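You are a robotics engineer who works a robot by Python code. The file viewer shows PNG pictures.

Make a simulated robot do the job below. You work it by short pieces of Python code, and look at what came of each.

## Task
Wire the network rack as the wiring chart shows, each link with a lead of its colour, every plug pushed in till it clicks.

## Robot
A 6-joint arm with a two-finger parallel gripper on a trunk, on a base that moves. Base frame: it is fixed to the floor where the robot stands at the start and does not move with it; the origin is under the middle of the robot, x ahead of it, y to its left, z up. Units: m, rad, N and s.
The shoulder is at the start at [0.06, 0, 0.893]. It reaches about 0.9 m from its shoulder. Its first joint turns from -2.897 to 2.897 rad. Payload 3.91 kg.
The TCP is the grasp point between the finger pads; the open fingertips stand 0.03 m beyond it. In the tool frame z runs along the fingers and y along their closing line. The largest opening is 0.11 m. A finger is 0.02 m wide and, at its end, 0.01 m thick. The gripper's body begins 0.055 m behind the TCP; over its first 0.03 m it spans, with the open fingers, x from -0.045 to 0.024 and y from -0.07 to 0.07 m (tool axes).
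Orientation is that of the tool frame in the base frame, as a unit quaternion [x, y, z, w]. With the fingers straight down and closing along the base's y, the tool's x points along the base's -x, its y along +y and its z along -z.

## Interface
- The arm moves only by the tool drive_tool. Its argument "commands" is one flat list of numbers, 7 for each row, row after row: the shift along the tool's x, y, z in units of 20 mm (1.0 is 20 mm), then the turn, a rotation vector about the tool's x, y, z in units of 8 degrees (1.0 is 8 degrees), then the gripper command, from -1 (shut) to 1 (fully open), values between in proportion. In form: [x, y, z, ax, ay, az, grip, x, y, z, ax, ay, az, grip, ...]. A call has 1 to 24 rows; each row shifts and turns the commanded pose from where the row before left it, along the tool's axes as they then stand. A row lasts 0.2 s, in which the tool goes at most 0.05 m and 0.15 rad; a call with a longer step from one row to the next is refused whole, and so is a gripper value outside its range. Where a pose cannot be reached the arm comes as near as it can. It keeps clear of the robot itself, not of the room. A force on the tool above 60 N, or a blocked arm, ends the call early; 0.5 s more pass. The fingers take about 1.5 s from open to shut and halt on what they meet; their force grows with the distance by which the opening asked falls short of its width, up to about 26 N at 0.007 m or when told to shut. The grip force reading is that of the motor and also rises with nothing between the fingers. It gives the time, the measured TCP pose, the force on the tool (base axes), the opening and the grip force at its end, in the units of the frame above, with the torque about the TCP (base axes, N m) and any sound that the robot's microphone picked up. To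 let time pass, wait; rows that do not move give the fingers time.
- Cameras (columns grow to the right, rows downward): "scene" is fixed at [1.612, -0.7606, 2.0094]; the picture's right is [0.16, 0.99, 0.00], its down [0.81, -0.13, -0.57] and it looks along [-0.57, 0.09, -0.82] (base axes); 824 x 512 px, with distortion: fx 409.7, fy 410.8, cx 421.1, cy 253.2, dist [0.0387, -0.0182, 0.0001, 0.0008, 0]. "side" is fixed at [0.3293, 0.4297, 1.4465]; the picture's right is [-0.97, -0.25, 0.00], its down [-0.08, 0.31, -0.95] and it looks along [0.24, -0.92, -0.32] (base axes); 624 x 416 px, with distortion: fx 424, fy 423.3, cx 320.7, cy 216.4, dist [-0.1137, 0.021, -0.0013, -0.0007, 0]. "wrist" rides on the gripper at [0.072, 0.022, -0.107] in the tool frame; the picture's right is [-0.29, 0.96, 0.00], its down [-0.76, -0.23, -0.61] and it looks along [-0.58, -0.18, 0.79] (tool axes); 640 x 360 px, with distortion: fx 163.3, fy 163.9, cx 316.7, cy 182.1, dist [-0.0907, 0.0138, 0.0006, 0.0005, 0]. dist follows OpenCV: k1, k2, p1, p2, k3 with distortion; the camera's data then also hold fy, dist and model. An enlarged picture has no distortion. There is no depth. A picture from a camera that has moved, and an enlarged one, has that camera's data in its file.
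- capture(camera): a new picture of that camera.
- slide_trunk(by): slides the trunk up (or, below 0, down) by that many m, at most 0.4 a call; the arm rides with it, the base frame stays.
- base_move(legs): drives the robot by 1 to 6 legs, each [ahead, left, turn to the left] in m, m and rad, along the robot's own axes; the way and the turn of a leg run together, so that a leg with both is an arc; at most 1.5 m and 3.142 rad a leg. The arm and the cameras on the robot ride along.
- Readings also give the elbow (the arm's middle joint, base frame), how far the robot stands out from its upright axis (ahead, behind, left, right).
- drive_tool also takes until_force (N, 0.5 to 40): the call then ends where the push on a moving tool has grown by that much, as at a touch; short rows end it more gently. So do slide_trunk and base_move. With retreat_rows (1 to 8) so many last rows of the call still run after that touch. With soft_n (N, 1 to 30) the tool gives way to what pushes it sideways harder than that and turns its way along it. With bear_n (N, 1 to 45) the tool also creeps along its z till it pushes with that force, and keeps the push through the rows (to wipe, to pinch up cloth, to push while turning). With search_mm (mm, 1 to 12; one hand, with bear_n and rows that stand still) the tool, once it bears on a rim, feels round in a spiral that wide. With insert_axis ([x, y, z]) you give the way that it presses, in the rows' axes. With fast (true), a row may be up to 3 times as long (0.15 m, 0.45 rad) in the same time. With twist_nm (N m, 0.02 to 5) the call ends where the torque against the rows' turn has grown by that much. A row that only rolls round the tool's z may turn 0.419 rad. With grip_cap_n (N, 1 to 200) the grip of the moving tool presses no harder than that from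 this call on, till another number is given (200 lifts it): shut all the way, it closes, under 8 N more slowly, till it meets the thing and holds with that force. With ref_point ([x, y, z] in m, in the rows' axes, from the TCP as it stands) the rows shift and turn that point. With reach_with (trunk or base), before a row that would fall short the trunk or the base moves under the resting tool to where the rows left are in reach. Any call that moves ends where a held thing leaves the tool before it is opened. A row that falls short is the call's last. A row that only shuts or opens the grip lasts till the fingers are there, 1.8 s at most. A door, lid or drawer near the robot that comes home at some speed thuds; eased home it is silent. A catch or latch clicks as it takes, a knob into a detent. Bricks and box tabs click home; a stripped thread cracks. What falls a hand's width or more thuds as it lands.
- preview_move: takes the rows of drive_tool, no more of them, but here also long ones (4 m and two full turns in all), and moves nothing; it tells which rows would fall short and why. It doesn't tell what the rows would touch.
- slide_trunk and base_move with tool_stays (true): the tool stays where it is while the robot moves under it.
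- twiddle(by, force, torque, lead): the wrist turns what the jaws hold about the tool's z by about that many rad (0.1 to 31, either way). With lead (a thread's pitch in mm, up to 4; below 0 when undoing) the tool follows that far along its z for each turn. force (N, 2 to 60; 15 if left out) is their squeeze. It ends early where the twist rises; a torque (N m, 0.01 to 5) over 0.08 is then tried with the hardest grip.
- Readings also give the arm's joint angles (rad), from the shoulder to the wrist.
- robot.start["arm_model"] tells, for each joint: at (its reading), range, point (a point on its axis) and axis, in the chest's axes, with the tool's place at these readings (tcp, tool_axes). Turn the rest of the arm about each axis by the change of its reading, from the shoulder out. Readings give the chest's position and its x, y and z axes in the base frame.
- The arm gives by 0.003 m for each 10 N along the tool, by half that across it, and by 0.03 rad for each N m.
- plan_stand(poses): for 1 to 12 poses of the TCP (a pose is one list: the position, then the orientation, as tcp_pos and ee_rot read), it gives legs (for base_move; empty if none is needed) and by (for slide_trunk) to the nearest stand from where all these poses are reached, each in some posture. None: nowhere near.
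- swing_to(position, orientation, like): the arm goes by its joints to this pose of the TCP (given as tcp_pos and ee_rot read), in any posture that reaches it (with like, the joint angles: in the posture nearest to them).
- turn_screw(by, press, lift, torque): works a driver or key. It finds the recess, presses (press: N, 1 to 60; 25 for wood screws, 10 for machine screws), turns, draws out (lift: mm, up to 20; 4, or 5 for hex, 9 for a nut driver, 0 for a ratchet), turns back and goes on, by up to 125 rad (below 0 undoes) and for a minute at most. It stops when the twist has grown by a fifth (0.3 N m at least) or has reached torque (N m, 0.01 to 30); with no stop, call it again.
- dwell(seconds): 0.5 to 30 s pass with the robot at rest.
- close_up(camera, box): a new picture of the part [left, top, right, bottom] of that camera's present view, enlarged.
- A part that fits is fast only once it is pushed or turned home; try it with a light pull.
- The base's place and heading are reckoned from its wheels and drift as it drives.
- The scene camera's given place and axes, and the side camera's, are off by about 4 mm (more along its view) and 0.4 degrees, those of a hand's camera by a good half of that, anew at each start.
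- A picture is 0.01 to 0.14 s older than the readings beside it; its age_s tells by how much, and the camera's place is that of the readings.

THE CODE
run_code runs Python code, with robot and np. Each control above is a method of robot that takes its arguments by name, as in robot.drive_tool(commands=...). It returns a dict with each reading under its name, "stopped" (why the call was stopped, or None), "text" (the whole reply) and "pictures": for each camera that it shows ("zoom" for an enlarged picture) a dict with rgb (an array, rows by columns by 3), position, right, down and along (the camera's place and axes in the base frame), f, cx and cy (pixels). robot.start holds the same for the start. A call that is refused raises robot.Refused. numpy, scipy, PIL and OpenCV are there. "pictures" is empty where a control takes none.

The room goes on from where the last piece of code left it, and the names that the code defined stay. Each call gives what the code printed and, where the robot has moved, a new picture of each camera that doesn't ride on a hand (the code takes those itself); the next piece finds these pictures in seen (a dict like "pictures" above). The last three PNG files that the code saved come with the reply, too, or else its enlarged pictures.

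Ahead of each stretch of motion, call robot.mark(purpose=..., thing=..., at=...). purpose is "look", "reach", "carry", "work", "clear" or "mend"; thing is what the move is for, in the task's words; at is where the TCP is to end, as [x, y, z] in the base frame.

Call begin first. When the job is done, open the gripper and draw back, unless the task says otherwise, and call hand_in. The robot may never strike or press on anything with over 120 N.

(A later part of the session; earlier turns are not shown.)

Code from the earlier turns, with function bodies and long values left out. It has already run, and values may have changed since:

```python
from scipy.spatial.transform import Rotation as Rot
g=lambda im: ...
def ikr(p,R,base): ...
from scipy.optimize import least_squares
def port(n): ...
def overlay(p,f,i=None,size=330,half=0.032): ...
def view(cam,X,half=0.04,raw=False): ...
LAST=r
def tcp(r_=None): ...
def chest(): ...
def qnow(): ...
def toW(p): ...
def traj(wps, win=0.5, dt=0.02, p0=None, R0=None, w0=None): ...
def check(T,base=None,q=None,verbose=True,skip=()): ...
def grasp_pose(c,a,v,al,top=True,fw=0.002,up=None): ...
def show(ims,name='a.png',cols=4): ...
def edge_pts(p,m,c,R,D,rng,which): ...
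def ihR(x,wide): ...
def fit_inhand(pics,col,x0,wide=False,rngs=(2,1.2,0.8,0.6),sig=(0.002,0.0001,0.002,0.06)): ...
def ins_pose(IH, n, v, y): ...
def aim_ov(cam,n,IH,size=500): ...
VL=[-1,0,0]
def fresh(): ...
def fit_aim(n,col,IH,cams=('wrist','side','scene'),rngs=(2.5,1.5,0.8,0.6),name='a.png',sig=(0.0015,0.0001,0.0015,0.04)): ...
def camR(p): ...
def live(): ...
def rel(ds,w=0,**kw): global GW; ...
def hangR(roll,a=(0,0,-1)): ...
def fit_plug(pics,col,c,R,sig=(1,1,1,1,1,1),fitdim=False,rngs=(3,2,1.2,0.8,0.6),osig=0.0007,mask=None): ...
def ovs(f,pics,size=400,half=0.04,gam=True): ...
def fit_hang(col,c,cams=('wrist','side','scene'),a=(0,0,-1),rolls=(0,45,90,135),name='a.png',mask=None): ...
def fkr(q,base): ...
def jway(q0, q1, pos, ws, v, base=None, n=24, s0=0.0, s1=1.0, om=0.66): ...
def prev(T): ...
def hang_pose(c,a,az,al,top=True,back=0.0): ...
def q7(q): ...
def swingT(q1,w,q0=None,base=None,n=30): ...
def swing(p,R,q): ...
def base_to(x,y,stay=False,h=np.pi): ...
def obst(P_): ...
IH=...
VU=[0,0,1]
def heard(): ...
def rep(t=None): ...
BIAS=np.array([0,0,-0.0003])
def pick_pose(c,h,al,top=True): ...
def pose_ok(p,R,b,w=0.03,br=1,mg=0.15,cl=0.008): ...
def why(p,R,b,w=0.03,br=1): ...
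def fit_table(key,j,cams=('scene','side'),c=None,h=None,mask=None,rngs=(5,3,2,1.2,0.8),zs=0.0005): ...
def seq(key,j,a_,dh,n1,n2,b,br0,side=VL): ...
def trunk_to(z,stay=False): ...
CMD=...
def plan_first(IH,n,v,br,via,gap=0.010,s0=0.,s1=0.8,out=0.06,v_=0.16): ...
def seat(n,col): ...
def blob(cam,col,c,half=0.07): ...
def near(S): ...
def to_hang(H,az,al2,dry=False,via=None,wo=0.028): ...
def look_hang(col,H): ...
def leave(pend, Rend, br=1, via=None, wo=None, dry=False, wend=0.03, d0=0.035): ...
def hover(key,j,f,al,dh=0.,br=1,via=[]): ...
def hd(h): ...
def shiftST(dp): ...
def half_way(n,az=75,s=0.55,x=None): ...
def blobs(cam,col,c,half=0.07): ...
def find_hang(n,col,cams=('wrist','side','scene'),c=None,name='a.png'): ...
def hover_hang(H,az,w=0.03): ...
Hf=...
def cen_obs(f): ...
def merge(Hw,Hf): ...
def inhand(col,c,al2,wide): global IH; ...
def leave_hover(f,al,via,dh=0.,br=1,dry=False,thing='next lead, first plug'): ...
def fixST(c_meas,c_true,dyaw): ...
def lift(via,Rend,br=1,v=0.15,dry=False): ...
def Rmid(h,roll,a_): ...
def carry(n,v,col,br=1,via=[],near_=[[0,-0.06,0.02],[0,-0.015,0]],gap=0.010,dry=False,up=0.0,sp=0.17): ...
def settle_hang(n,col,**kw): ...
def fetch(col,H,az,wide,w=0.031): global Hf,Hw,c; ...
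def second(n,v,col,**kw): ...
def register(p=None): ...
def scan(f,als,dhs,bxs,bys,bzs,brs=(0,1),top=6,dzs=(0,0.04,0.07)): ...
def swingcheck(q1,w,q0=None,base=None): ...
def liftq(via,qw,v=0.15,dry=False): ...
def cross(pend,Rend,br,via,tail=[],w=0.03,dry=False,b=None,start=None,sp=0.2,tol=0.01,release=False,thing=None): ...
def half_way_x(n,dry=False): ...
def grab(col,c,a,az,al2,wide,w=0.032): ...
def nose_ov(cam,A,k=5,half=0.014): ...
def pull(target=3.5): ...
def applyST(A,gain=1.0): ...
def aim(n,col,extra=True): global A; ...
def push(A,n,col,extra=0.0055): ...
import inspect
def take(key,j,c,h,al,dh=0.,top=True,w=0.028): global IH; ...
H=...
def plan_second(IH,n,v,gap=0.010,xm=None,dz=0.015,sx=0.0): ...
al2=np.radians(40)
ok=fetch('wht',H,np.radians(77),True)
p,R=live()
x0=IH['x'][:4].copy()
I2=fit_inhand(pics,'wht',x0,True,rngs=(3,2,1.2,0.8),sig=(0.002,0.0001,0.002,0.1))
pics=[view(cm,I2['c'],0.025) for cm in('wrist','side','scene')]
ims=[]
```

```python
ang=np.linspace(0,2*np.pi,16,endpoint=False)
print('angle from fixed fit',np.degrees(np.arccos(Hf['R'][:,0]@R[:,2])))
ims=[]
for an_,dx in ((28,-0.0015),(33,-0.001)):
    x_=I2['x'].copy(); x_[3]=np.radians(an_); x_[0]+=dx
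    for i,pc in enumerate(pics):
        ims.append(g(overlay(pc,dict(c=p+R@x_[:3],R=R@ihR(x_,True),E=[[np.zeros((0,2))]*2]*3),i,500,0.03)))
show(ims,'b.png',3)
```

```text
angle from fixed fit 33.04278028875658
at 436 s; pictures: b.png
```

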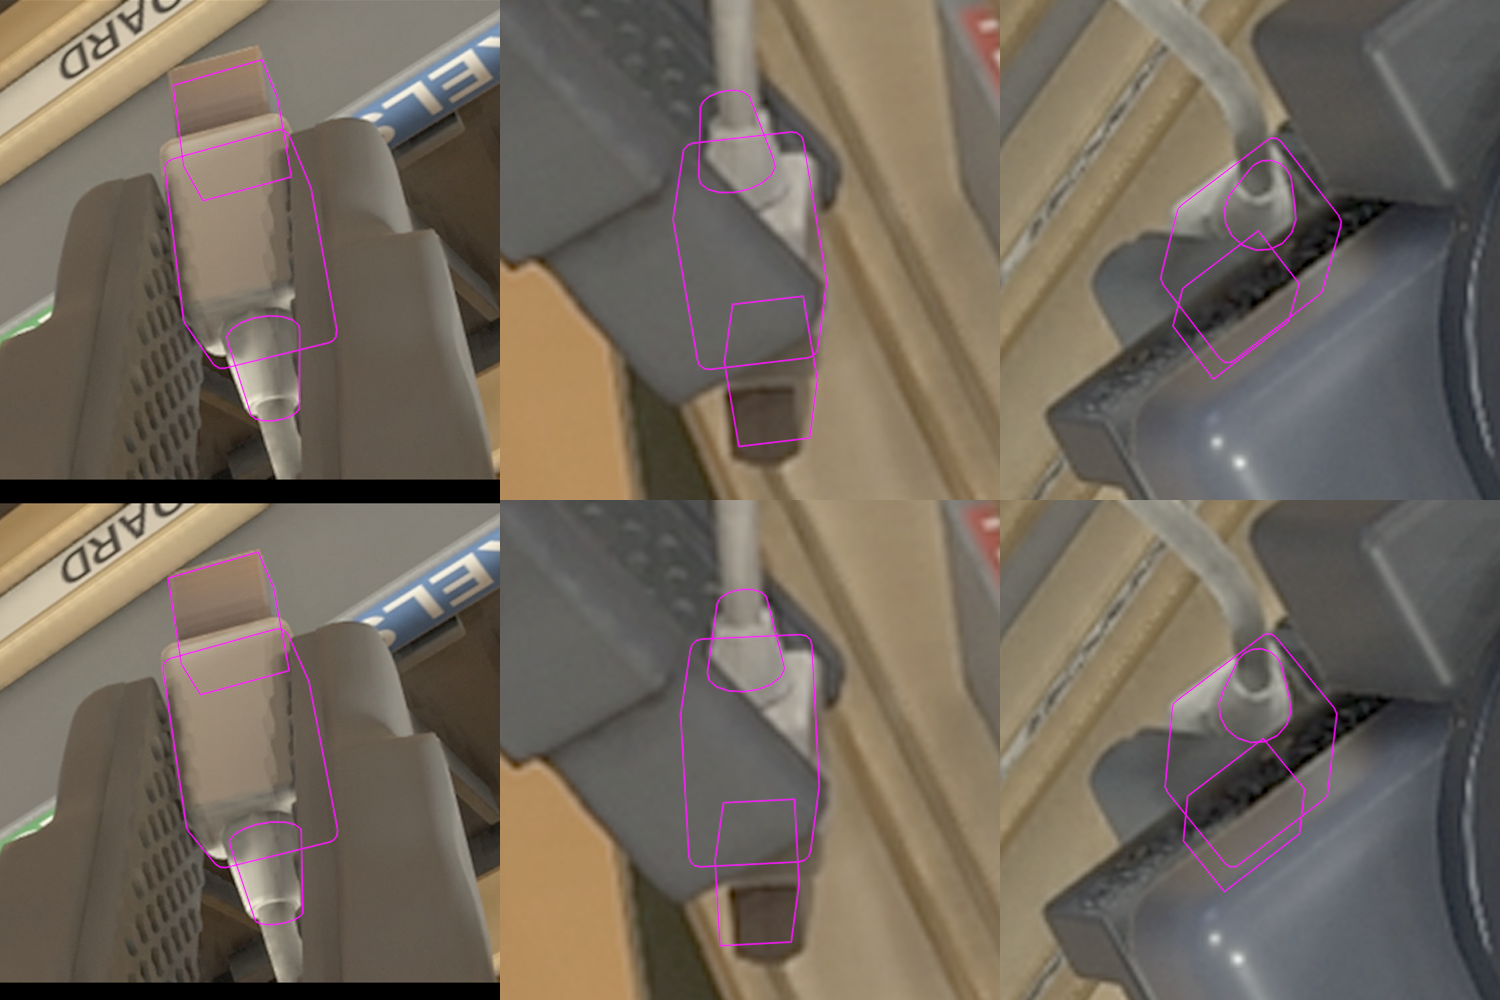

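```python
IH['x']=np.array([-0.0013,0,0.0292,np.radians(33)])
second('b2',VU,'wht',xm=-0.135,dz=0.004,sx=-0.028,gap=0.011)
```

```text
rows 31 limit margin 0.16 max dq 0.13 min|j5| 0.47 q end [ 0.66  0.72  2.14  1.08 -0.84  2.84] 
  clear [((0.0142, 29), 'finger/counter'), ((0.0237, 31), 'finger/plug m2'), ((0.0293, 31), 'finger/rack'), ((0.0378, 0), 'body/counter'), ((0.0596, 31), 'finger/plug t2')]
t 442.8 tcp [-0.0957 -0.0612  0.9196] F [-1.1 -0.3  0.4] w 0.0148 gf 26.2 | err mm [-0.9 -1.3 -0.6] deg [ 0.07 -0.16 -0.1 ]
aim: tip-port mm [-0.4 -9.  -0.2] nose dir [ 0.009  1.    -0.01 ] wide dir [ 1.    -0.009  0.003] | in hand [-0.2 -0.  27.1] 32.3 | tool corr [-0.7  0.5 -1.2] [-0.13  0.11 -0.39] ['m1', 'm3', 'b1', 'b3'] [16, 16, 58]
aim: tip-port mm [-0.4 -9.1 -0.3] nose dir [ 0.01   1.    -0.015] wide dir [ 1.    -0.01   0.004] | in hand [-0.1  0.  27. ] 32.0 | tool corr [-0.1  0.  -0.7] [-0.1   0.07 -0.07] ['m1', 'm3', 'b1', 'b3'] [17, 16, 59]
at 443 s; pictures: scene, side, a.png, c.png, b.png
```

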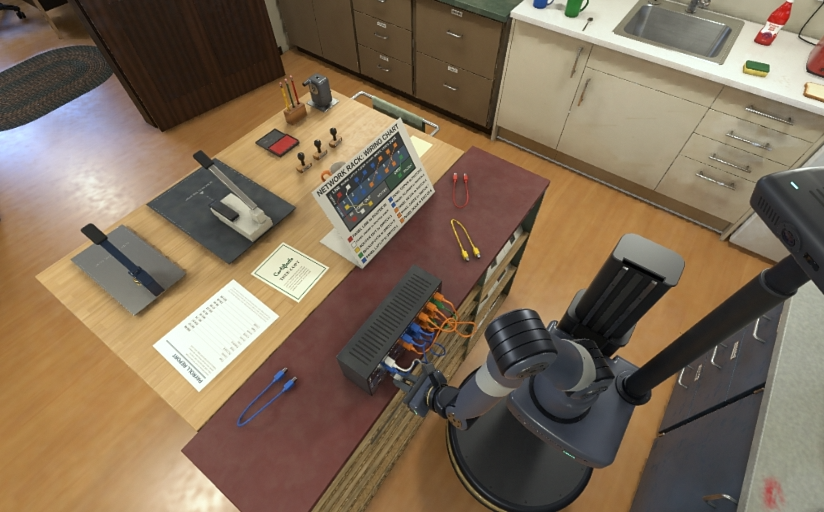

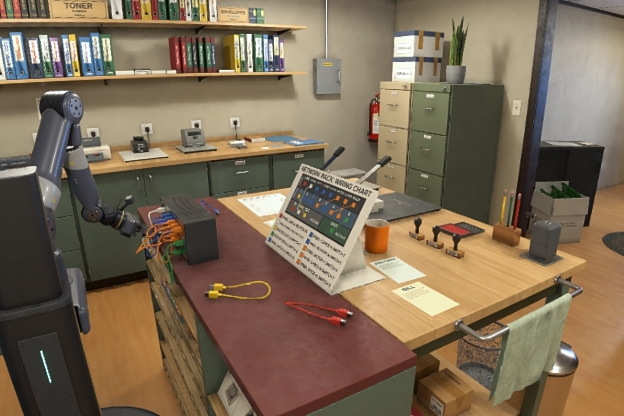

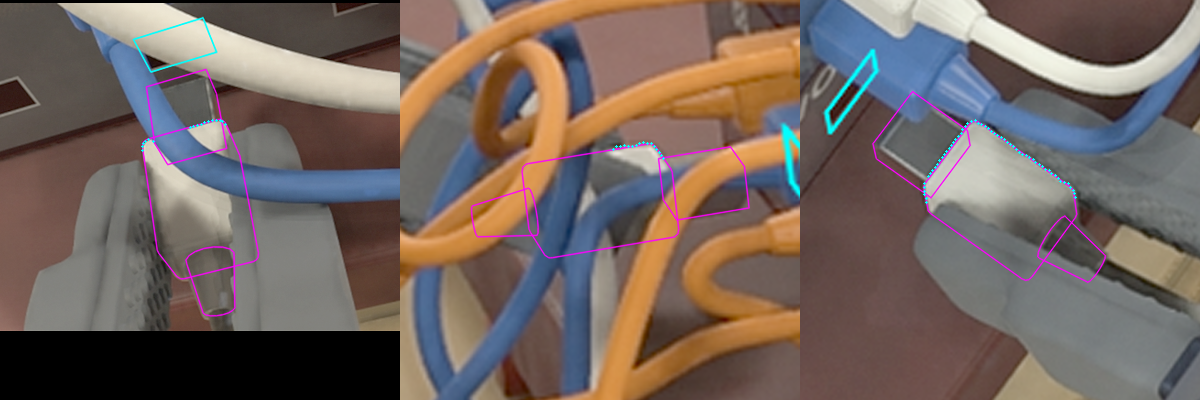

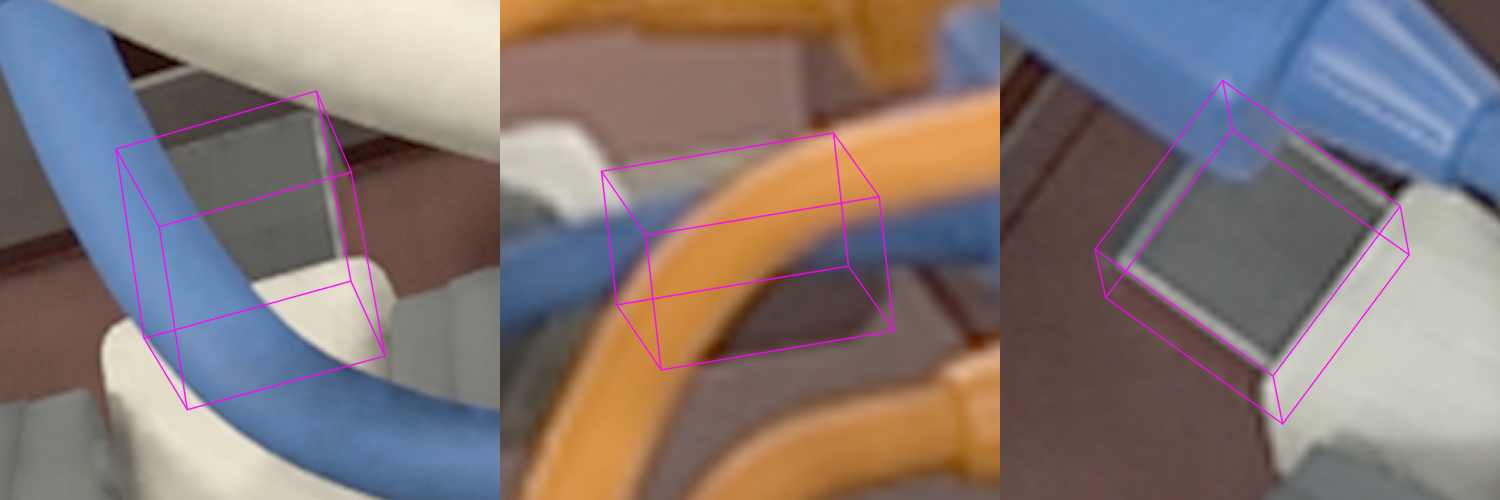

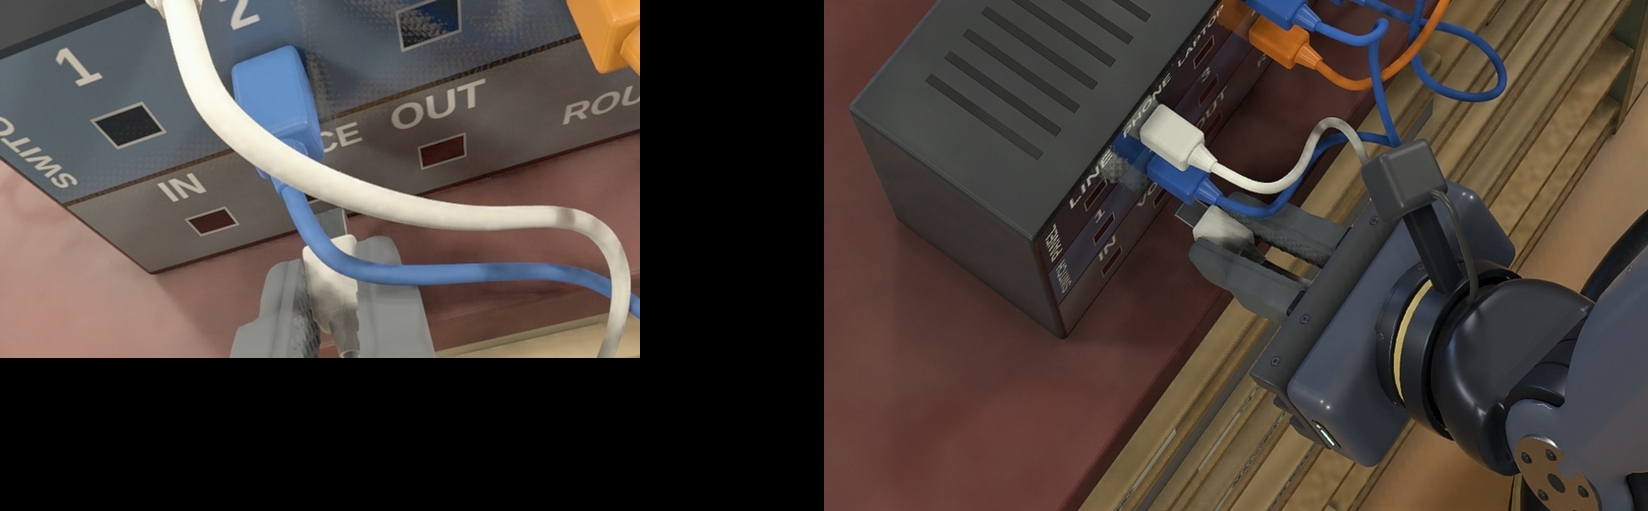

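```python
seat('b2','wht')
```

```text
t 445.9 tcp [-0.0948 -0.0358  0.9193] F [-1.  -8.6  2.4] w 0.0148 gf 25.8 | err mm [ 0.  -6.8  1. ] deg [-0.21 -0.14  0.09]
   > heard: snap
t 446.8 tcp [-0.0948 -0.0357  0.9191] F [-0.4  5.4  0.5] w 0.0148 gf 25.9 meanF [-1.2  4.6 -0.3]
aim: tip-port mm [ 0.2 15.1 -4.2] nose dir [0.001 0.999 0.035] wide dir [ 1.    -0.001  0.006] | in hand [-3.8 -0.  31. ] 34.0 | tool corr [0.3 1.7 0.8] [-0.03 -0.02 -0.04] ['m1', 'm3', 'b3'] [9, 0, 20]
SEATED b2 ROUTER VOICE
at 447 s; pictures: scene, side, a.png
```

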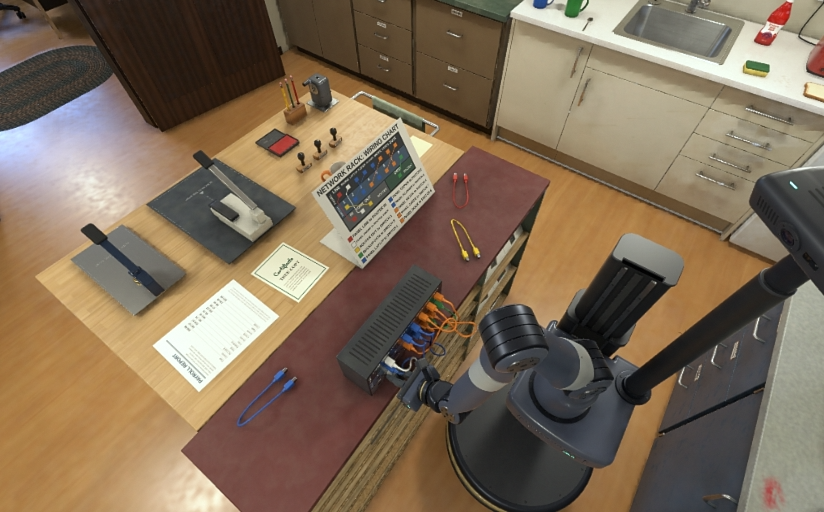

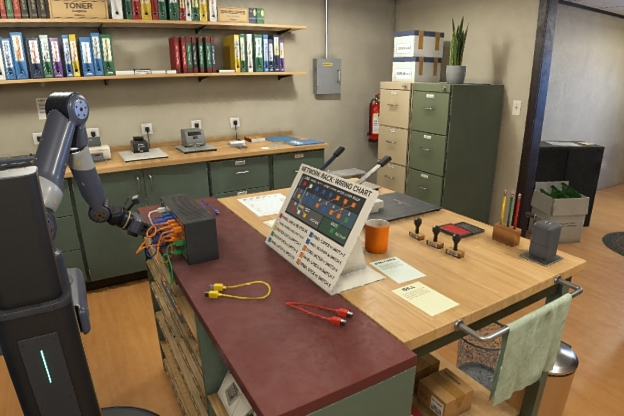

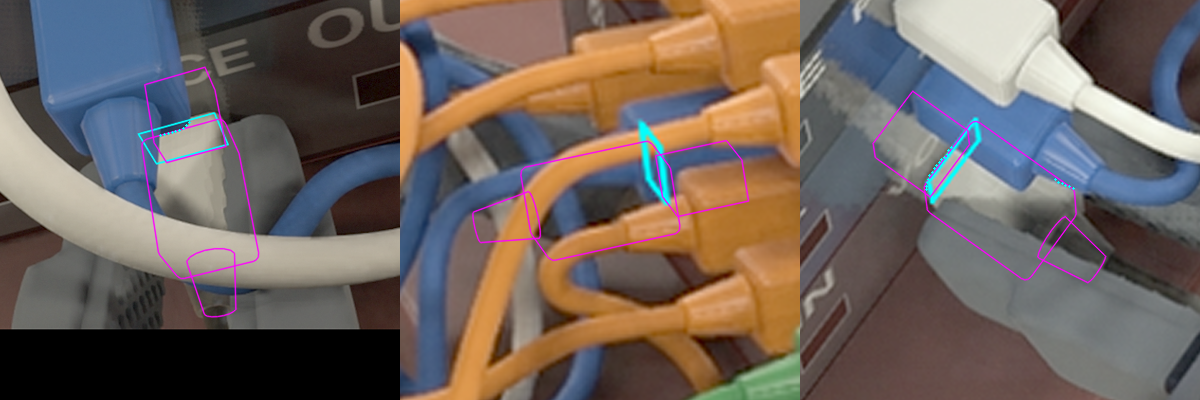

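```python
f=fit_table('yel',0); f1=fit_table('yel',1)
show(ovs(f,f['pics'],400)+ovs(f1,f1['pics'],400))
for ff in (f,f1):
    scan(ff,(40,45,50),(-8,0,8),np.arange(0.2,0.9,0.1),(-0.42,),(1.07,1.14),top=5); print()
```

```text
yel 0 ('scene', 'side') [0.3646 0.0304 0.8891] heading -126.8 rms 0.25 [45, 82]
yel 1 ('scene', 'side') [0.3965 0.0065 0.8893] heading -126.3 rms 0.22 [52, 83]
(np.float64(0.57), 0, 50, -8, np.float64(0.7), -0.42, 1.14, array([1.27, 1.22, 1.  , 0.62, 1.35, 0.81]))
(np.float64(0.56), 0, 50, -8, np.float64(0.8), -0.42, 1.14, array([1.12, 1.31, 0.79, 0.67, 1.37, 0.98]))
(np.float64(0.53), 0, 50, -8, np.float64(0.6), -0.42, 1.14, array([1.45, 1.17, 1.1 , 0.54, 1.38, 0.66]))
(np.float64(0.51), 0, 45, -8, np.float64(0.8), -0.42, 1.14, array([1.14, 1.35, 0.75, 0.73, 1.43, 0.96]))
(np.float64(0.5), 0, 45, -8, np.float64(0.7), -0.42, 1.14, array([1.3 , 1.26, 0.95, 0.67, 1.43, 0.78]))
(np.float64(0.45), 1, 40, -8, np.float64(0.8), -0.42, 1.14, array([ 1.16,  1.39,  0.71, -2.35, -1.49, -2.2 ]))
(np.float64(0.45), 1, 45, -8, np.float64(0.8), -0.42, 1.14, array([ 1.14,  1.35,  0.75, -2.41, -1.43, -2.19]))
(np.float64(0.43), 1, 40, -8, np.float64(0.7), -0.42, 1.14, array([ 1.32,  1.3 ,  0.9 , -2.42, -1.5 , -2.37]))
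(np.float64(0.42), 1, 45, -8, np.float64(0.8), -0.42, 1.07, array([ 1.14,  1.22,  0.79, -2.42, -1.5 , -2.12]))
(np.float64(0.39), 1, 45, -8, np.float64(0.7), -0.42, 1.14, array([ 1.3 ,  1.26,  0.95, -2.47, -1.43, -2.36]))

(np.float64(0.62), 0, 50, -8, np.float64(0.8), -0.42, 1.14, array([1.15, 1.22, 0.99, 0.67, 1.3 , 0.89]))
(np.float64(0.61), 0, 50, -8, np.float64(0.7), -0.42, 1.14, array([1.32, 1.15, 1.15, 0.61, 1.3 , 0.72]))
(np.float64(0.57), 0, 50, -8, np.float64(0.6), -0.42, 1.14, array([1.5 , 1.12, 1.22, 0.52, 1.34, 0.58]))
(np.float64(0.56), 0, 45, -8, np.float64(0.8), -0.42, 1.14, array([1.17, 1.26, 0.95, 0.73, 1.37, 0.86]))
(np.float64(0.54), 0, 45, -8, np.float64(0.7), -0.42, 1.14, array([1.34, 1.2 , 1.1 , 0.65, 1.38, 0.7 ]))
(np.float64(0.5), 1, 40, -8, np.float64(0.8), -0.42, 1.14, array([ 1.19,  1.3 ,  0.9 , -2.36, -1.44, -2.31]))
(np.float64(0.44), 1, 45, -8, np.float64(0.8), -0.42, 1.14, array([ 1.17,  1.26,  0.95, -2.41, -1.37, -2.28]))
(np.float64(0.43), 1, 45, -8, np.float64(0.8), -0.42, 1.07, array([ 1.17,  1.13,  0.98, -2.43, -1.45, -2.22]))
(np.float64(0.42), 1, 40, -8, np.float64(0.8), -0.42, 1.07, array([ 1.19,  1.17,  0.95, -2.37, -1.51, -2.24]))
(np.float64(0.41), 1, 40, -8, np.float64(0.7), -0.42, 1.14, array([ 1.36,  1.24,  1.05, -2.44, -1.46, -2.46]))
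at 447 s; pictures: a.png
```

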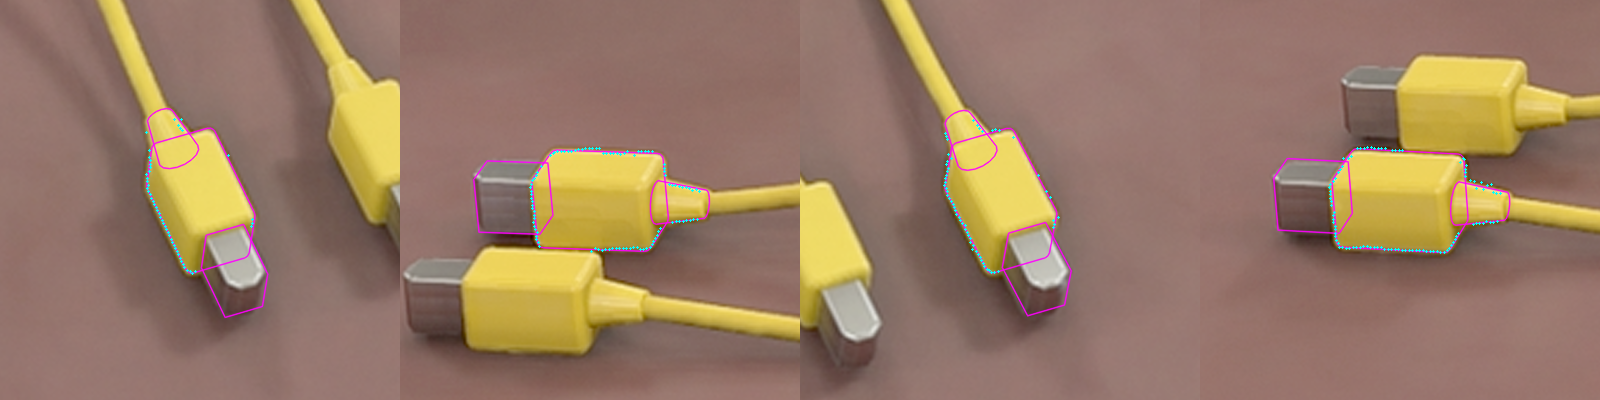

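```python
for bx in (0.55,0.6,0.65,0.7):
    for a_ in (45,50):
        p,R=pick_pose(f1['c'],f1['h'],np.radians(a_)); bb=(bx,-0.42,np.pi,1.07); print(bx,a_,why(p,R,bb,br=0),'|',why(p+[0,0,0.1],R,bb,br=0))
for bx in (0.14,0.17,0.2):
  for by in (-0.44,-0.41):
    bb=(bx,by,np.pi,1.07)
    print(bx,by,why(*grasp_pose(port('m1')+[0,-0.0126,0],[0,1,0],VL,np.radians(50)),bb,w=0.013),'|',why(*hang_pose(port('m1')+[0.01,-0.07,-0.28],[0,0,-1],np.radians(70),np.radians(35)),bb),'|',why(*grasp_pose(port('b3')+[0,-0.03,0],[0,1,0],VU,np.radians(35),up=0),bb,w=0.015))
```

```text
0.55 45 [1.58 1.06 1.13 0.43 1.63 0.5 ] m0.38 body/counter 0.036 | [1.58 0.89 1.1  0.44 1.8  0.58] m0.20 body/counter 0.136
0.55 50 [1.56 1.01 1.19 0.4  1.54 0.51] m0.47 body/counter 0.043 | [1.56 0.85 1.15 0.4  1.73 0.59] m0.28 body/counter 0.143
0.6 45 [1.49 1.06 1.12 0.48 1.6  0.57] m0.41 body/counter 0.036 | [1.49 0.9  1.09 0.49 1.77 0.66] m0.24 body/counter 0.136
0.6 50 [1.47 1.01 1.18 0.45 1.51 0.58] m0.49 body/counter 0.043 | [1.47 0.85 1.14 0.45 1.7  0.67] m0.31 body/counter 0.143
0.65 45 [1.4  1.08 1.09 0.53 1.58 0.64] m0.43 body/counter 0.036 | [1.4  0.91 1.06 0.54 1.74 0.74] m0.26 body/counter 0.136
0.65 50 [1.38 1.03 1.14 0.49 1.5  0.65] m0.51 body/counter 0.043 | [1.38 0.87 1.1  0.49 1.67 0.75] m0.33 body/counter 0.143
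0.7 45 [1.32 1.1  1.04 0.58 1.56 0.71] m0.44 body/counter 0.036 | [1.32 0.94 1.01 0.59 1.72 0.82] m0.29 body/counter 0.136
0.7 50 [1.29 1.05 1.09 0.53 1.49 0.73] m0.52 body/counter 0.043 | [1.29 0.9  1.05 0.53 1.66 0.83] m0.35 body/counter 0.143
0.14 -0.44 [ 0.62  1.16  1.4   1.79 -1.71  1.  ] m0.30 finger/rack 0.003 | [ 0.77  1.3   1.74  1.29 -0.58 -0.17] m0.76 body/counter 0.041 | [ 1.01  0.68  2.21  0.68 -0.76  2.95] m0.05 finger/plug b2 0.012
0.14 -0.41 [ 0.56  1.13  1.47  1.84 -1.73  1.05] m0.28 finger/rack 0.003 | [ 0.71  1.3   1.79  1.27 -0.6  -0.07] m0.76 body/counter 0.041 | [ 0.95  0.67  2.29  0.72 -0.82  3.  ] m0.01 finger/plug b2 0.012
0.17 -0.44 [ 0.58  1.19  1.3   1.8  -1.74  0.94] m0.26 finger/rack 0.003 | [ 0.72  1.31  1.67  1.45 -0.57 -0.29] m0.75 body/counter 0.041 | [ 0.92  0.69  2.16  0.82 -0.75  2.89] m0.11 finger/plug b2 0.012
0.17 -0.41 [ 0.53  1.17  1.37  1.85 -1.76  0.99] m0.24 finger/rack 0.003 | [ 0.65  1.3   1.73  1.43 -0.59 -0.19] m0.76 body/counter 0.041 | [ 0.85  0.68  2.23  0.86 -0.8   2.93] m0.07 finger/plug b2 0.012
0.2 -0.44 [ 0.55  1.23  1.2   1.82 -1.78  0.88] m0.23 finger/rack 0.003 | [ 0.67  1.31  1.59  1.6  -0.58 -0.42] m0.75 body/counter 0.041 | [ 0.84  0.71  2.1   0.95 -0.74  2.81] m0.19 finger/plug b2 0.012
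0.2 -0.41 [ 0.5   1.21  1.26  1.87 -1.8   0.93] m0.21 finger/rack 0.003 | [ 0.6   1.31  1.65  1.58 -0.59 -0.32] m0.75 body/counter 0.041 | [ 0.77  0.69  2.17  0.99 -0.78  2.86] m0.15 finger/plug b2 0.012
at 447 s; pictures: none, as the robot has not moved
```

```python
src=inspect.getsource(cross).replace("release=False,thing=None)","release=False,thing=None,d0=0.035,wo=None)").replace("w0=LAST['gripper_width']+0.014; p0=pa_-R0[:,2]*0.035","w0=wo or LAST['gripper_width']+0.014; p0=pa_-R0[:,2]*d0")
exec(src); CROSS_SRC=src
f=f1; al=np.radians(47); dh=0.
pg,Rg=pick_pose(f['c'],f['h'],al); print(pg)
args=(np.array([-0.01,0.0,1.11]),Rg,0,[[-0.11,-0.16,1.04],[-0.08,-0.12,1.12]])
cross(*args,release=True,d0=0.085,wo=0.026,thing='yellow lead, first plug',dry=True)
```

```text
[0.4075 0.0213 0.9113]
rows 11 limit margin 0.16 max dq 0.16 min|j5| 0.34 q end [ 0.64  0.1   2.36  1.18 -0.34  2.34] 
  clear [((0.0048, 2), 'finger/plug b2'), ((0.0052, 0), 'finger/rack'), ((0.0114, 0), 'finger/counter'), ((0.0153, 1), 'finger/plug m2'), ((0.0394, 0), 'body/plug m2')]
swing [((0.078, 10), 'finger/plug t2'), ((0.099, 2), 'finger/plug m2'), ((0.102, 18), 'finger/rack')] [[-0.106, -0.152, 1.02], [-0.108, -0.137, 1.055], [-0.09, -0.133, 1.094]]
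rows 14 limit margin 0.12 max dq 0.14 min|j5| 0.40 q end [1.46 0.68 1.14 0.5  1.89 0.75] 
  clear [((0.0615, 14), 'finger/rack'), ((0.0835, 14), 'finger/plug t4'), ((0.0839, 14), 'finger/plug t5'), ((0.0928, 9), 'finger/plug t2'), ((0.0956, 14), 'finger/plug t6')]
ok
at 447 s; pictures: none, as the robot has not moved
```

```python
args=(np.array([-0.01,0.0,1.11]),pick_pose(f['c'],f['h'],np.radians(58))[1],0,[[-0.11,-0.16,1.04],[-0.08,-0.12,1.12]])
if cross(*args,release=True,d0=0.085,wo=0.026,thing='yellow lead, first plug'):
    live(); show([view('scene',[-0.08,-0.07,0.90],0.10)['rgb'],view('side',[-0.08,-0.07,0.86],0.16)['rgb']],'b.png',2)
    robot.mark(purpose='reach',thing='yellow lead, first plug',at=toW(pg)); base_to(0.6,-0.43)
    hover('yel',1,f,al,0.,0)
```

```text
rows 12 limit margin 0.16 max dq 0.14 min|j5| 0.28 q end [ 0.66  0.06  2.36  1.13 -0.28  2.28] 
  clear [((0.0048, 2), 'finger/plug b2'), ((0.0052, 0), 'finger/rack'), ((0.0114, 0), 'finger/counter'), ((0.0153, 1), 'finger/plug m2'), ((0.0394, 0), 'body/plug m2')]
swing [((0.085, 4), 'finger/plug t2'), ((0.107, 18), 'finger/rack'), ((0.108, 3), 'finger/plug m2')] [[-0.108, -0.156, 1.03], [-0.107, -0.141, 1.062], [-0.09, -0.133, 1.094]]
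rows 14 limit margin 0.25 max dq 0.13 min|j5| 0.34 q end [1.42 0.6  1.2  0.39 1.76 0.76] 
  clear [((0.0595, 14), 'finger/rack'), ((0.0815, 14), 'finger/plug t4'), ((0.0817, 14), 'finger/plug t5'), ((0.0922, 14), 'finger/plug t6'), ((0.0943, 10), 'finger/plug t2')]
t 448.2 tcp [-0.0954 -0.0372  0.9191] F [-0.4 -0.9 -0. ] w 0.0259 gf 0.1 meanF [-0.1  0.4  0.2]
t 451.8 tcp [-0.108  -0.1583  1.0303] F [ 0.7  0.3 -0.5] w 0.0260 gf 0.1 | err mm [ 0.1 -2.4  0.3] deg [0.01 0.06 0.11]
swing [((0.088, 6), 'finger/plug t2'), ((0.109, 14), 'finger/rack'), ((0.111, 0), 'finger/plug m2')] [[-0.108, -0.158, 1.033], [-0.108, -0.143, 1.064], [-0.089, -0.134, 1.095]]
t 453.3 tcp [-0.0882 -0.1328  1.0941] F [0.1 0.1 0.2] w 0.0260 gf 0.1 | err mm [1.6 0.3 0.3] deg [0.   0.06 0.09]
  q [ 1.051 -0.119  2.227  0.906  0.34   1.81 ]
t 456.6 tcp [-0.0103  0.0023  1.1089] F [-0.6  1.   0.2] w 0.0291 gf 0.0 | err mm [-0.3  2.3 -1.1] deg [-0.16  0.34 -0.21]
t 459.1 tcp [ 0.3913 -0.0216  1.1098] F [ 0.2 -0.1 -0.7] w 0.0291 gf 0.1
  base [ 0.585 -0.432  3.124  1.069] q [1.417 0.6   1.192 0.393 1.756 0.766]
rows 9 limit margin 0.25 max dq 0.06 min|j5| 1.66 q end [1.49 0.99 1.09 0.45 1.67 0.59] 
  clear [((0.0413, 9), 'finger/counter'), ((0.0789, 9), 'body/counter'), ((0.1749, 9), 'forearm/counter'), ((0.1841, 9), 'forearm/chart'), ((0.1892, 9), 'cam/counter')]
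t 462.1 tcp [0.4077 0.018  0.9521] F [-0.5  1.  -0.7] w 0.0291 gf 0.1 | err mm [ 0.2 -3.3  0.8] deg [ 0.01 -0.03 -0.1 ]
at 462 s; pictures: scene, side, b.png
```

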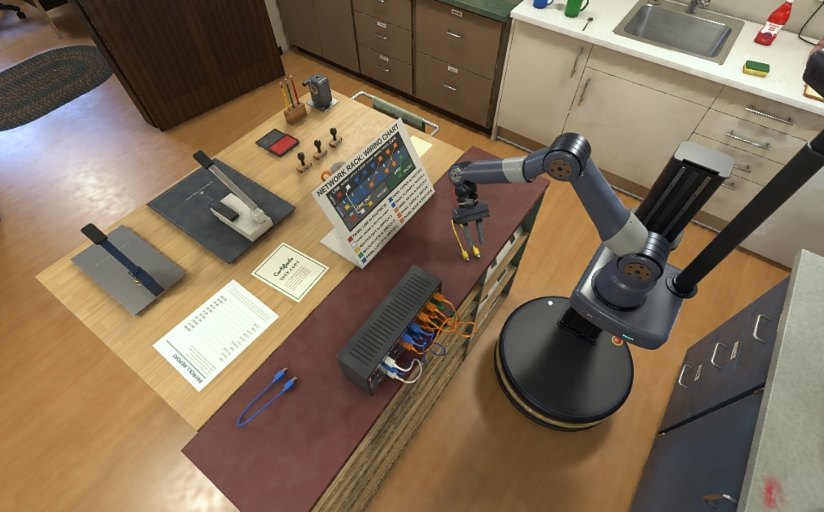

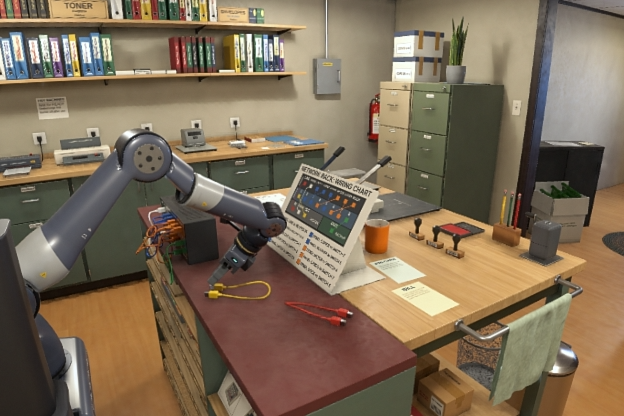

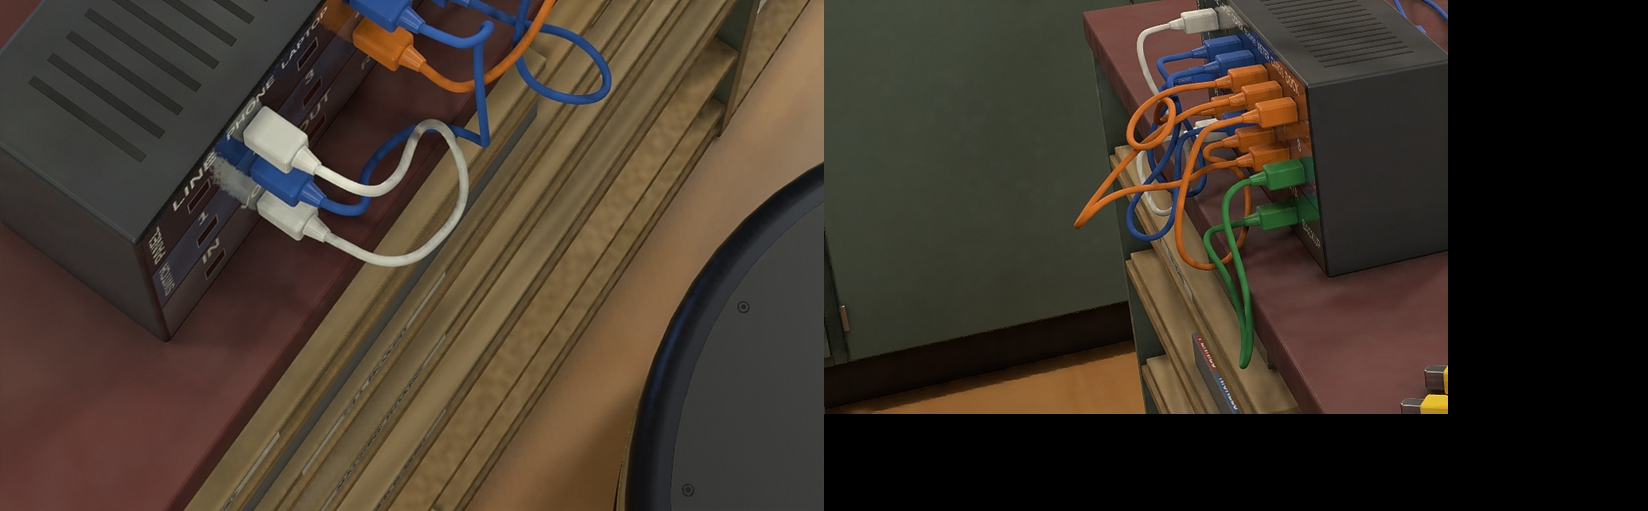

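```python
_=take('yel',1,f['c'],f['h'],al,0.)
```

```text
yel 1 ('wrist',) [0.3979 0.0025 0.8892] heading -126.8 rms 0.14 [97]
drift mm [ 1.4 -4.  -0.1] deg -0.4
rows 7 limit margin 0.35 max dq 0.02 min|j5| 1.59 q end [1.49 1.05 1.12 0.46 1.59 0.56] 
  clear [((0.0018, 7), 'finger/counter'), ((0.0394, 7), 'body/counter'), ((0.1355, 7), 'forearm/counter'), ((0.1498, 7), 'cam/counter'), ((0.1651, 7), 'forearm/chart')]
t 464.2 tcp [0.4106 0.0206 0.9136] F [0.7 0.3 1.1] w 0.0291 gf 0.1 | err mm [ 3.1 -0.8  1.7] deg [-0.19  0.07 -0.15]
t 465.0 tcp [0.41   0.0183 0.9142] F [ 0.6  0.1 -0.2] w 0.0128 gf 25.7 meanF [0.2 0.  0.3]
prior [-3.   0.  29.8]
in hand mm [-1.66  0.02 31.14] deg 49.8 cam offsets [-0.  -0.   0.   0.2  1.  -0.2 -0.1  1.7 -0.2] [26, 27, 40]
at 465 s; pictures: scene, side, a.png
```

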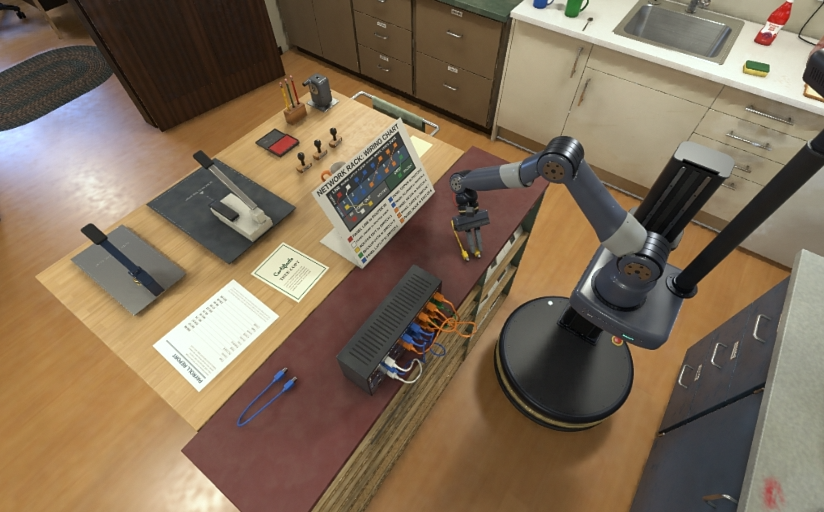

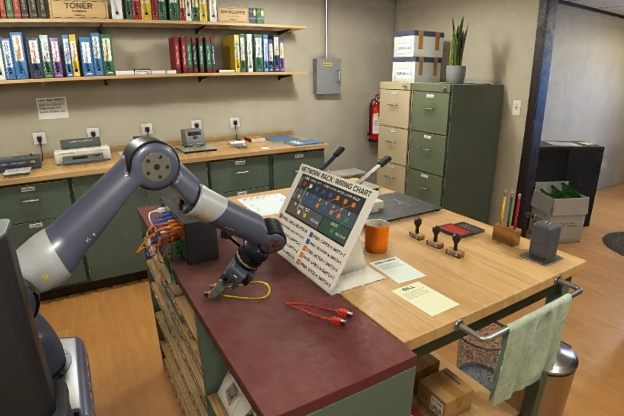

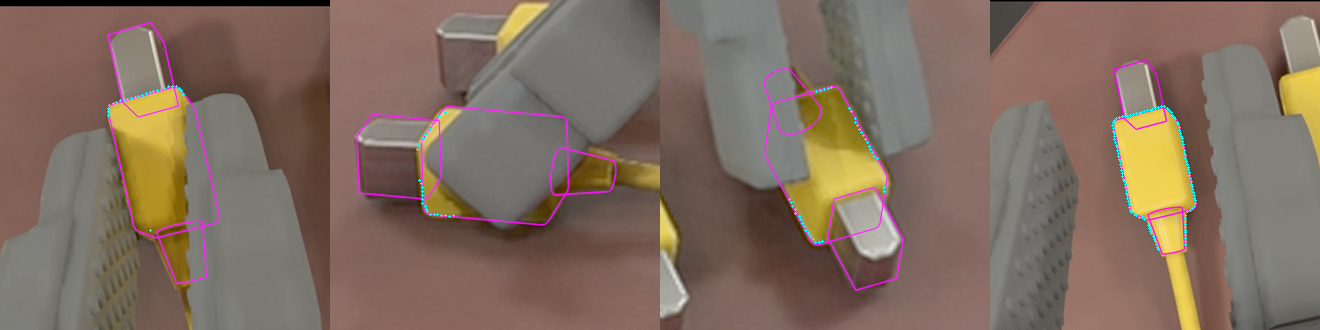

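```python
src=CROSS_SRC.replace("d0=0.035,wo=None)","d0=0.035,wo=None,up=0.)").replace("    q0=min(ikr(p0,R0,b)","    if up: p0=pa_+[0,0,up]; head=[(p0,R0,w0,0.1)]\n    q0=min(ikr(p0,R0,b)").replace("('finger/rack',) if release else ())","('finger/rack',) if release else (('finger/counter',) if up else ()))")
exec(src); CROSS_SRC=src
def qpose(pe,qw):
    b=chest(); q0=qnow(); r_=least_squares(lambda a:fkr(np.r_[a,qw],b)[0]-pe,q0[:3]); q=np.r_[r_.x,qw]; print('q',np.round(q,2)); return fkr(q,b)[1]
IH['x'][3]=np.radians(48)
pe=np.array([0.31,-0.02,1.385]); Re=qpose(pe,[1.6,-0.9,0.9]); print(np.round(Re,2))
cross(pe,Re,1,[[0.40,0.02,1.10],[0.37,0.01,1.28]],w=0,up=0.05,sp=0.16,dry=True)
```

```text
q [ 0.71 -0.    1.6   1.6  -0.9   0.9 ]
[[-0.62  0.78  0.06]
 [ 0.07 -0.02  1.  ]
 [ 0.78  0.62 -0.04]]
rows 17 limit margin 0.36 max dq 0.13 min|j5| 0.30 q end [1.36 0.03 1.89 1.07 0.3  0.76] 
  clear [((0.003, 0), 'finger/counter'), ((0.0402, 0), 'body/counter'), ((0.1359, 0), 'forearm/counter'), ((0.1506, 0), 'cam/counter'), ((0.166, 0), 'forearm/chart')]
swing [((0.249, 0), 'finger/rack'), ((0.272, 4), 'body/rack'), ((0.287, 0), 'finger/plug t8')] [[0.384, 0.015, 1.198], [0.33, 0.031, 1.323], [0.31, -0.02, 1.385]]
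ok
at 465 s; pictures: none, as the robot has not moved
```

```python
robot.mark(purpose='carry',thing='yellow lead to SWITCH 1',at=toW(port('m1')+[-0.022,-0.033,0]))
if cross(pe,Re,1,[[0.40,0.02,1.10],[0.37,0.01,1.28]],w=0,up=0.05,sp=0.16):
    print('width',LAST['gripper_width'])
    if LAST['gripper_width']>0.012:
        base_to(0.205,-0.445)
        carry('m1',VL,'yel',br=1,via=[[-0.17,-0.115,1.37],[-0.19,-0.13,1.15]],near_=[[-0.025,-0.055,0.02],[0,-0.015,0]],gap=0.018)
```

```text
rows 17 limit margin 0.36 max dq 0.13 min|j5| 0.30 q end [1.36 0.03 1.89 1.07 0.3  0.76] 
  clear [((0.003, 0), 'finger/counter'), ((0.0402, 0), 'body/counter'), ((0.1359, 0), 'forearm/counter'), ((0.1506, 0), 'cam/counter'), ((0.166, 0), 'forearm/chart')]
swing [((0.249, 0), 'finger/rack'), ((0.272, 4), 'body/rack'), ((0.287, 0), 'finger/plug t8')] [[0.384, 0.015, 1.198], [0.33, 0.031, 1.323], [0.31, -0.02, 1.385]]
t 469.5 tcp [0.3829 0.0118 1.2009] F [ 0.8 -0.8 -1.6] w 0.0128 gf 25.6 | err mm [-0.7 -2.7  2.5] deg [ 0.11 -0.21  0.25]
swing [((0.25, 0), 'finger/rack'), ((0.274, 3), 'body/rack'), ((0.288, 0), 'finger/plug t8')] [[0.383, 0.011, 1.2], [0.33, 0.027, 1.325], [0.311, -0.023, 1.385]]
Traceback (most recent call last):
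  File "code129", line 2, in <module>
    if cross(pe,Re,1,[[0.40,0.02,1.10],[0.37,0.01,1.28]],w=0,up=0.05,sp=0.16):
       ~~~~~^^^^^^^^^^^^^^^^^^^^^^^^^^^^^^^^^^^^^^^^^^^^^^^^^^^^^^^^^^^^^^^^^
  File "code43", line 11, in swing
    Rw,tw=stT(); r_=upd(robot.swing_to(position=toW(p),orientation=[float(v) for v in Rot.from_matrix(Rw@R).as_quat()],like=q7(q))); rep((p,R)); CMD[:]=[] if r_['stopped'] else [Rw@p+tw,Rw@R]; print('  q',qnow())
                        ~~~~~~~~~~~~~~^^^^^^^^^^^^^^^^^^^^^^^^^^^^^^^^^^^^^^^^^^^^^^^^^^^^^^^^^^^^^^^^^^^^^^^^^^^^^^^^^^^^^^^^^^^^
Refused: it found no way there; nothing moved
at 470 s; pictures: scene, side
```

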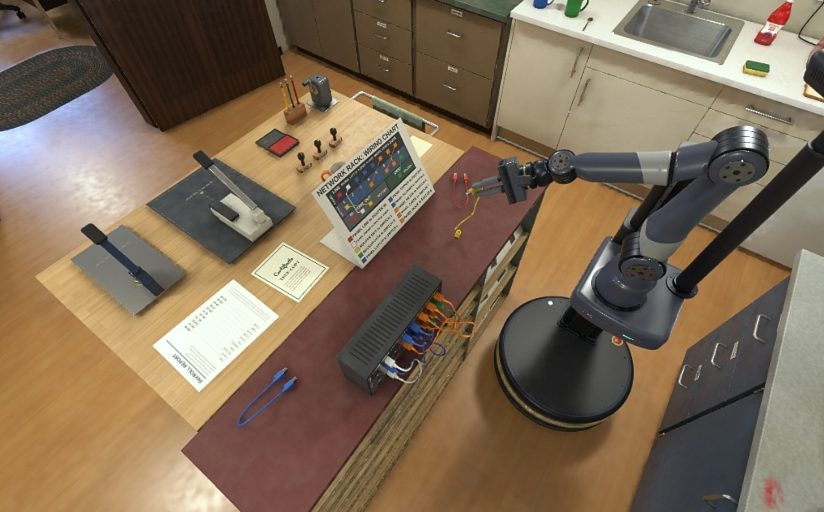

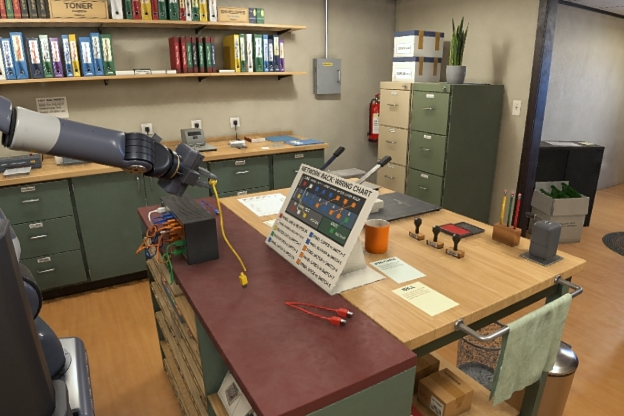

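```python
def preview(p1,R1):
    p0,R0=live(); d=R0.T@(np.asarray(p1)-p0)/0.02; rv=Rot.from_matrix(R0.T@R1).as_rotvec()/np.radians(8)
    return robot.preview_move(commands=[float(v) for v in list(d)+list(rv)+[-1]])['text']
print(qnow(),tcp()[0],chest()); print(preview(pe,Re))
for pe2,qw in (([0.36,0.02,1.30],[1.25,-0.35,0.8]),([0.33,0.05,1.37],[1.4,-0.6,0.85])):
    R2=qpose(np.array(pe2),qw); print(preview(pe2,R2))
```

```text
[1.358 0.023 1.885 1.056 0.304 0.771] [0.3829 0.0118 1.2009] (np.float64(0.5878223258485042), np.float64(-0.4299033840695352), np.float64(3.130081165587687), np.float64(1.068419487820686))
would fall short: row 1 (row 1: the arm can't take that pose from this posture; short by 0.149 m and 0.716 rad; another posture of the arm reaches the last pose; with reach_with the robot looks for a place from which the rows are in reach)
q [ 1.06 -0.02  1.83  1.25 -0.35  0.8 ]
would fall short: row 1 (row 1: the arm can't take that pose from this posture; short by 0.057 m and 0.279 rad; another posture of the arm reaches the last pose; with reach_with the robot looks for a place from which the rows are in reach)
q [ 0.95  0.09  1.58  1.4  -0.6   0.85]
would fall short: row 1 (row 1: the arm can't take that pose from this posture; short by 0.125 m and 0.524 rad; another posture of the arm reaches the last pose; with reach_with the robot looks for a place from which the rows are in reach)
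at 474 s; pictures: scene, side
```

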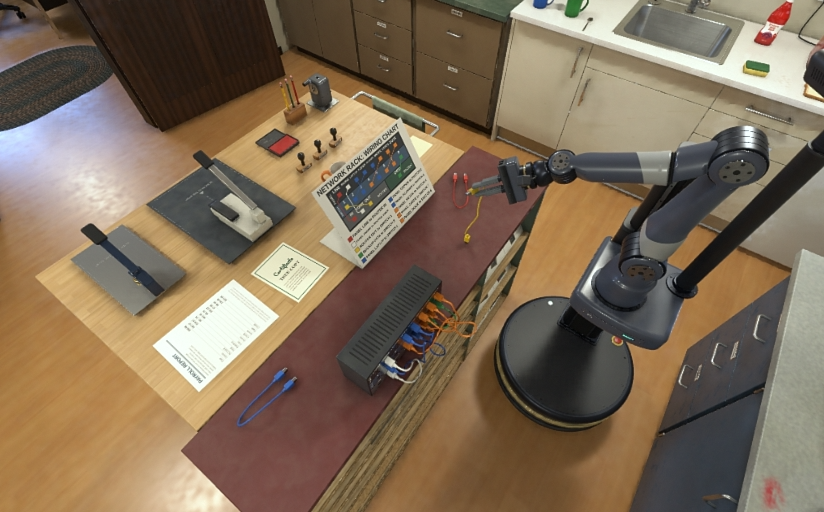

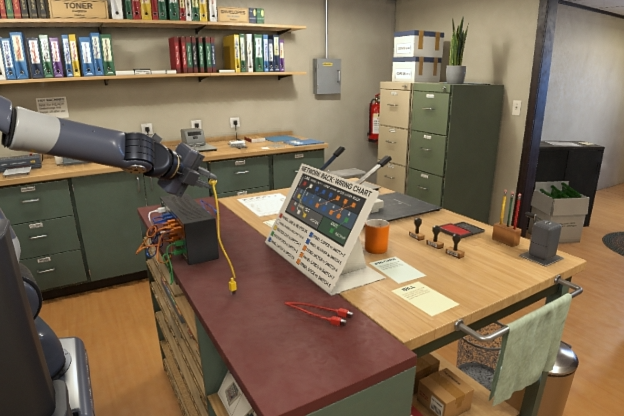

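```python
live(); pe2=np.array([0.36,0.03,1.29]); R2=qpose(pe2,[1.25,-0.35,0.8]); qa=ikr(pe2,R2,chest())[1]; print(qa, swingcheck(qa,0))
try:
    swing(pe2,R2,qa); CMD[:]=[]; SW=True
except robot.Refused as e_: print('refused',e_); SW=False
```

```text
q [ 1.07  0.01  1.81  1.25 -0.35  0.8 ]
swing [((0.25, 0), 'finger/rack'), ((0.272, 9), 'body/rack'), ((0.288, 0), 'finger/plug t8')] [[0.383, 0.011, 1.2], [0.367, 0.03, 1.249], [0.36, 0.03, 1.29]]
[ 1.0724  0.015   1.8149  1.25   -0.35    0.8   ] 0.25
t 480.0 tcp [0.3595 0.0285 1.2901] F [0.1 0.6 0.3] w 0.0128 gf 26.3 | err mm [-0.5 -1.5  0.1] deg [-0.16  0.16  0.02]
  q [ 1.068  0.012  1.817  1.258 -0.354  0.794]
at 480 s; pictures: scene, side
```

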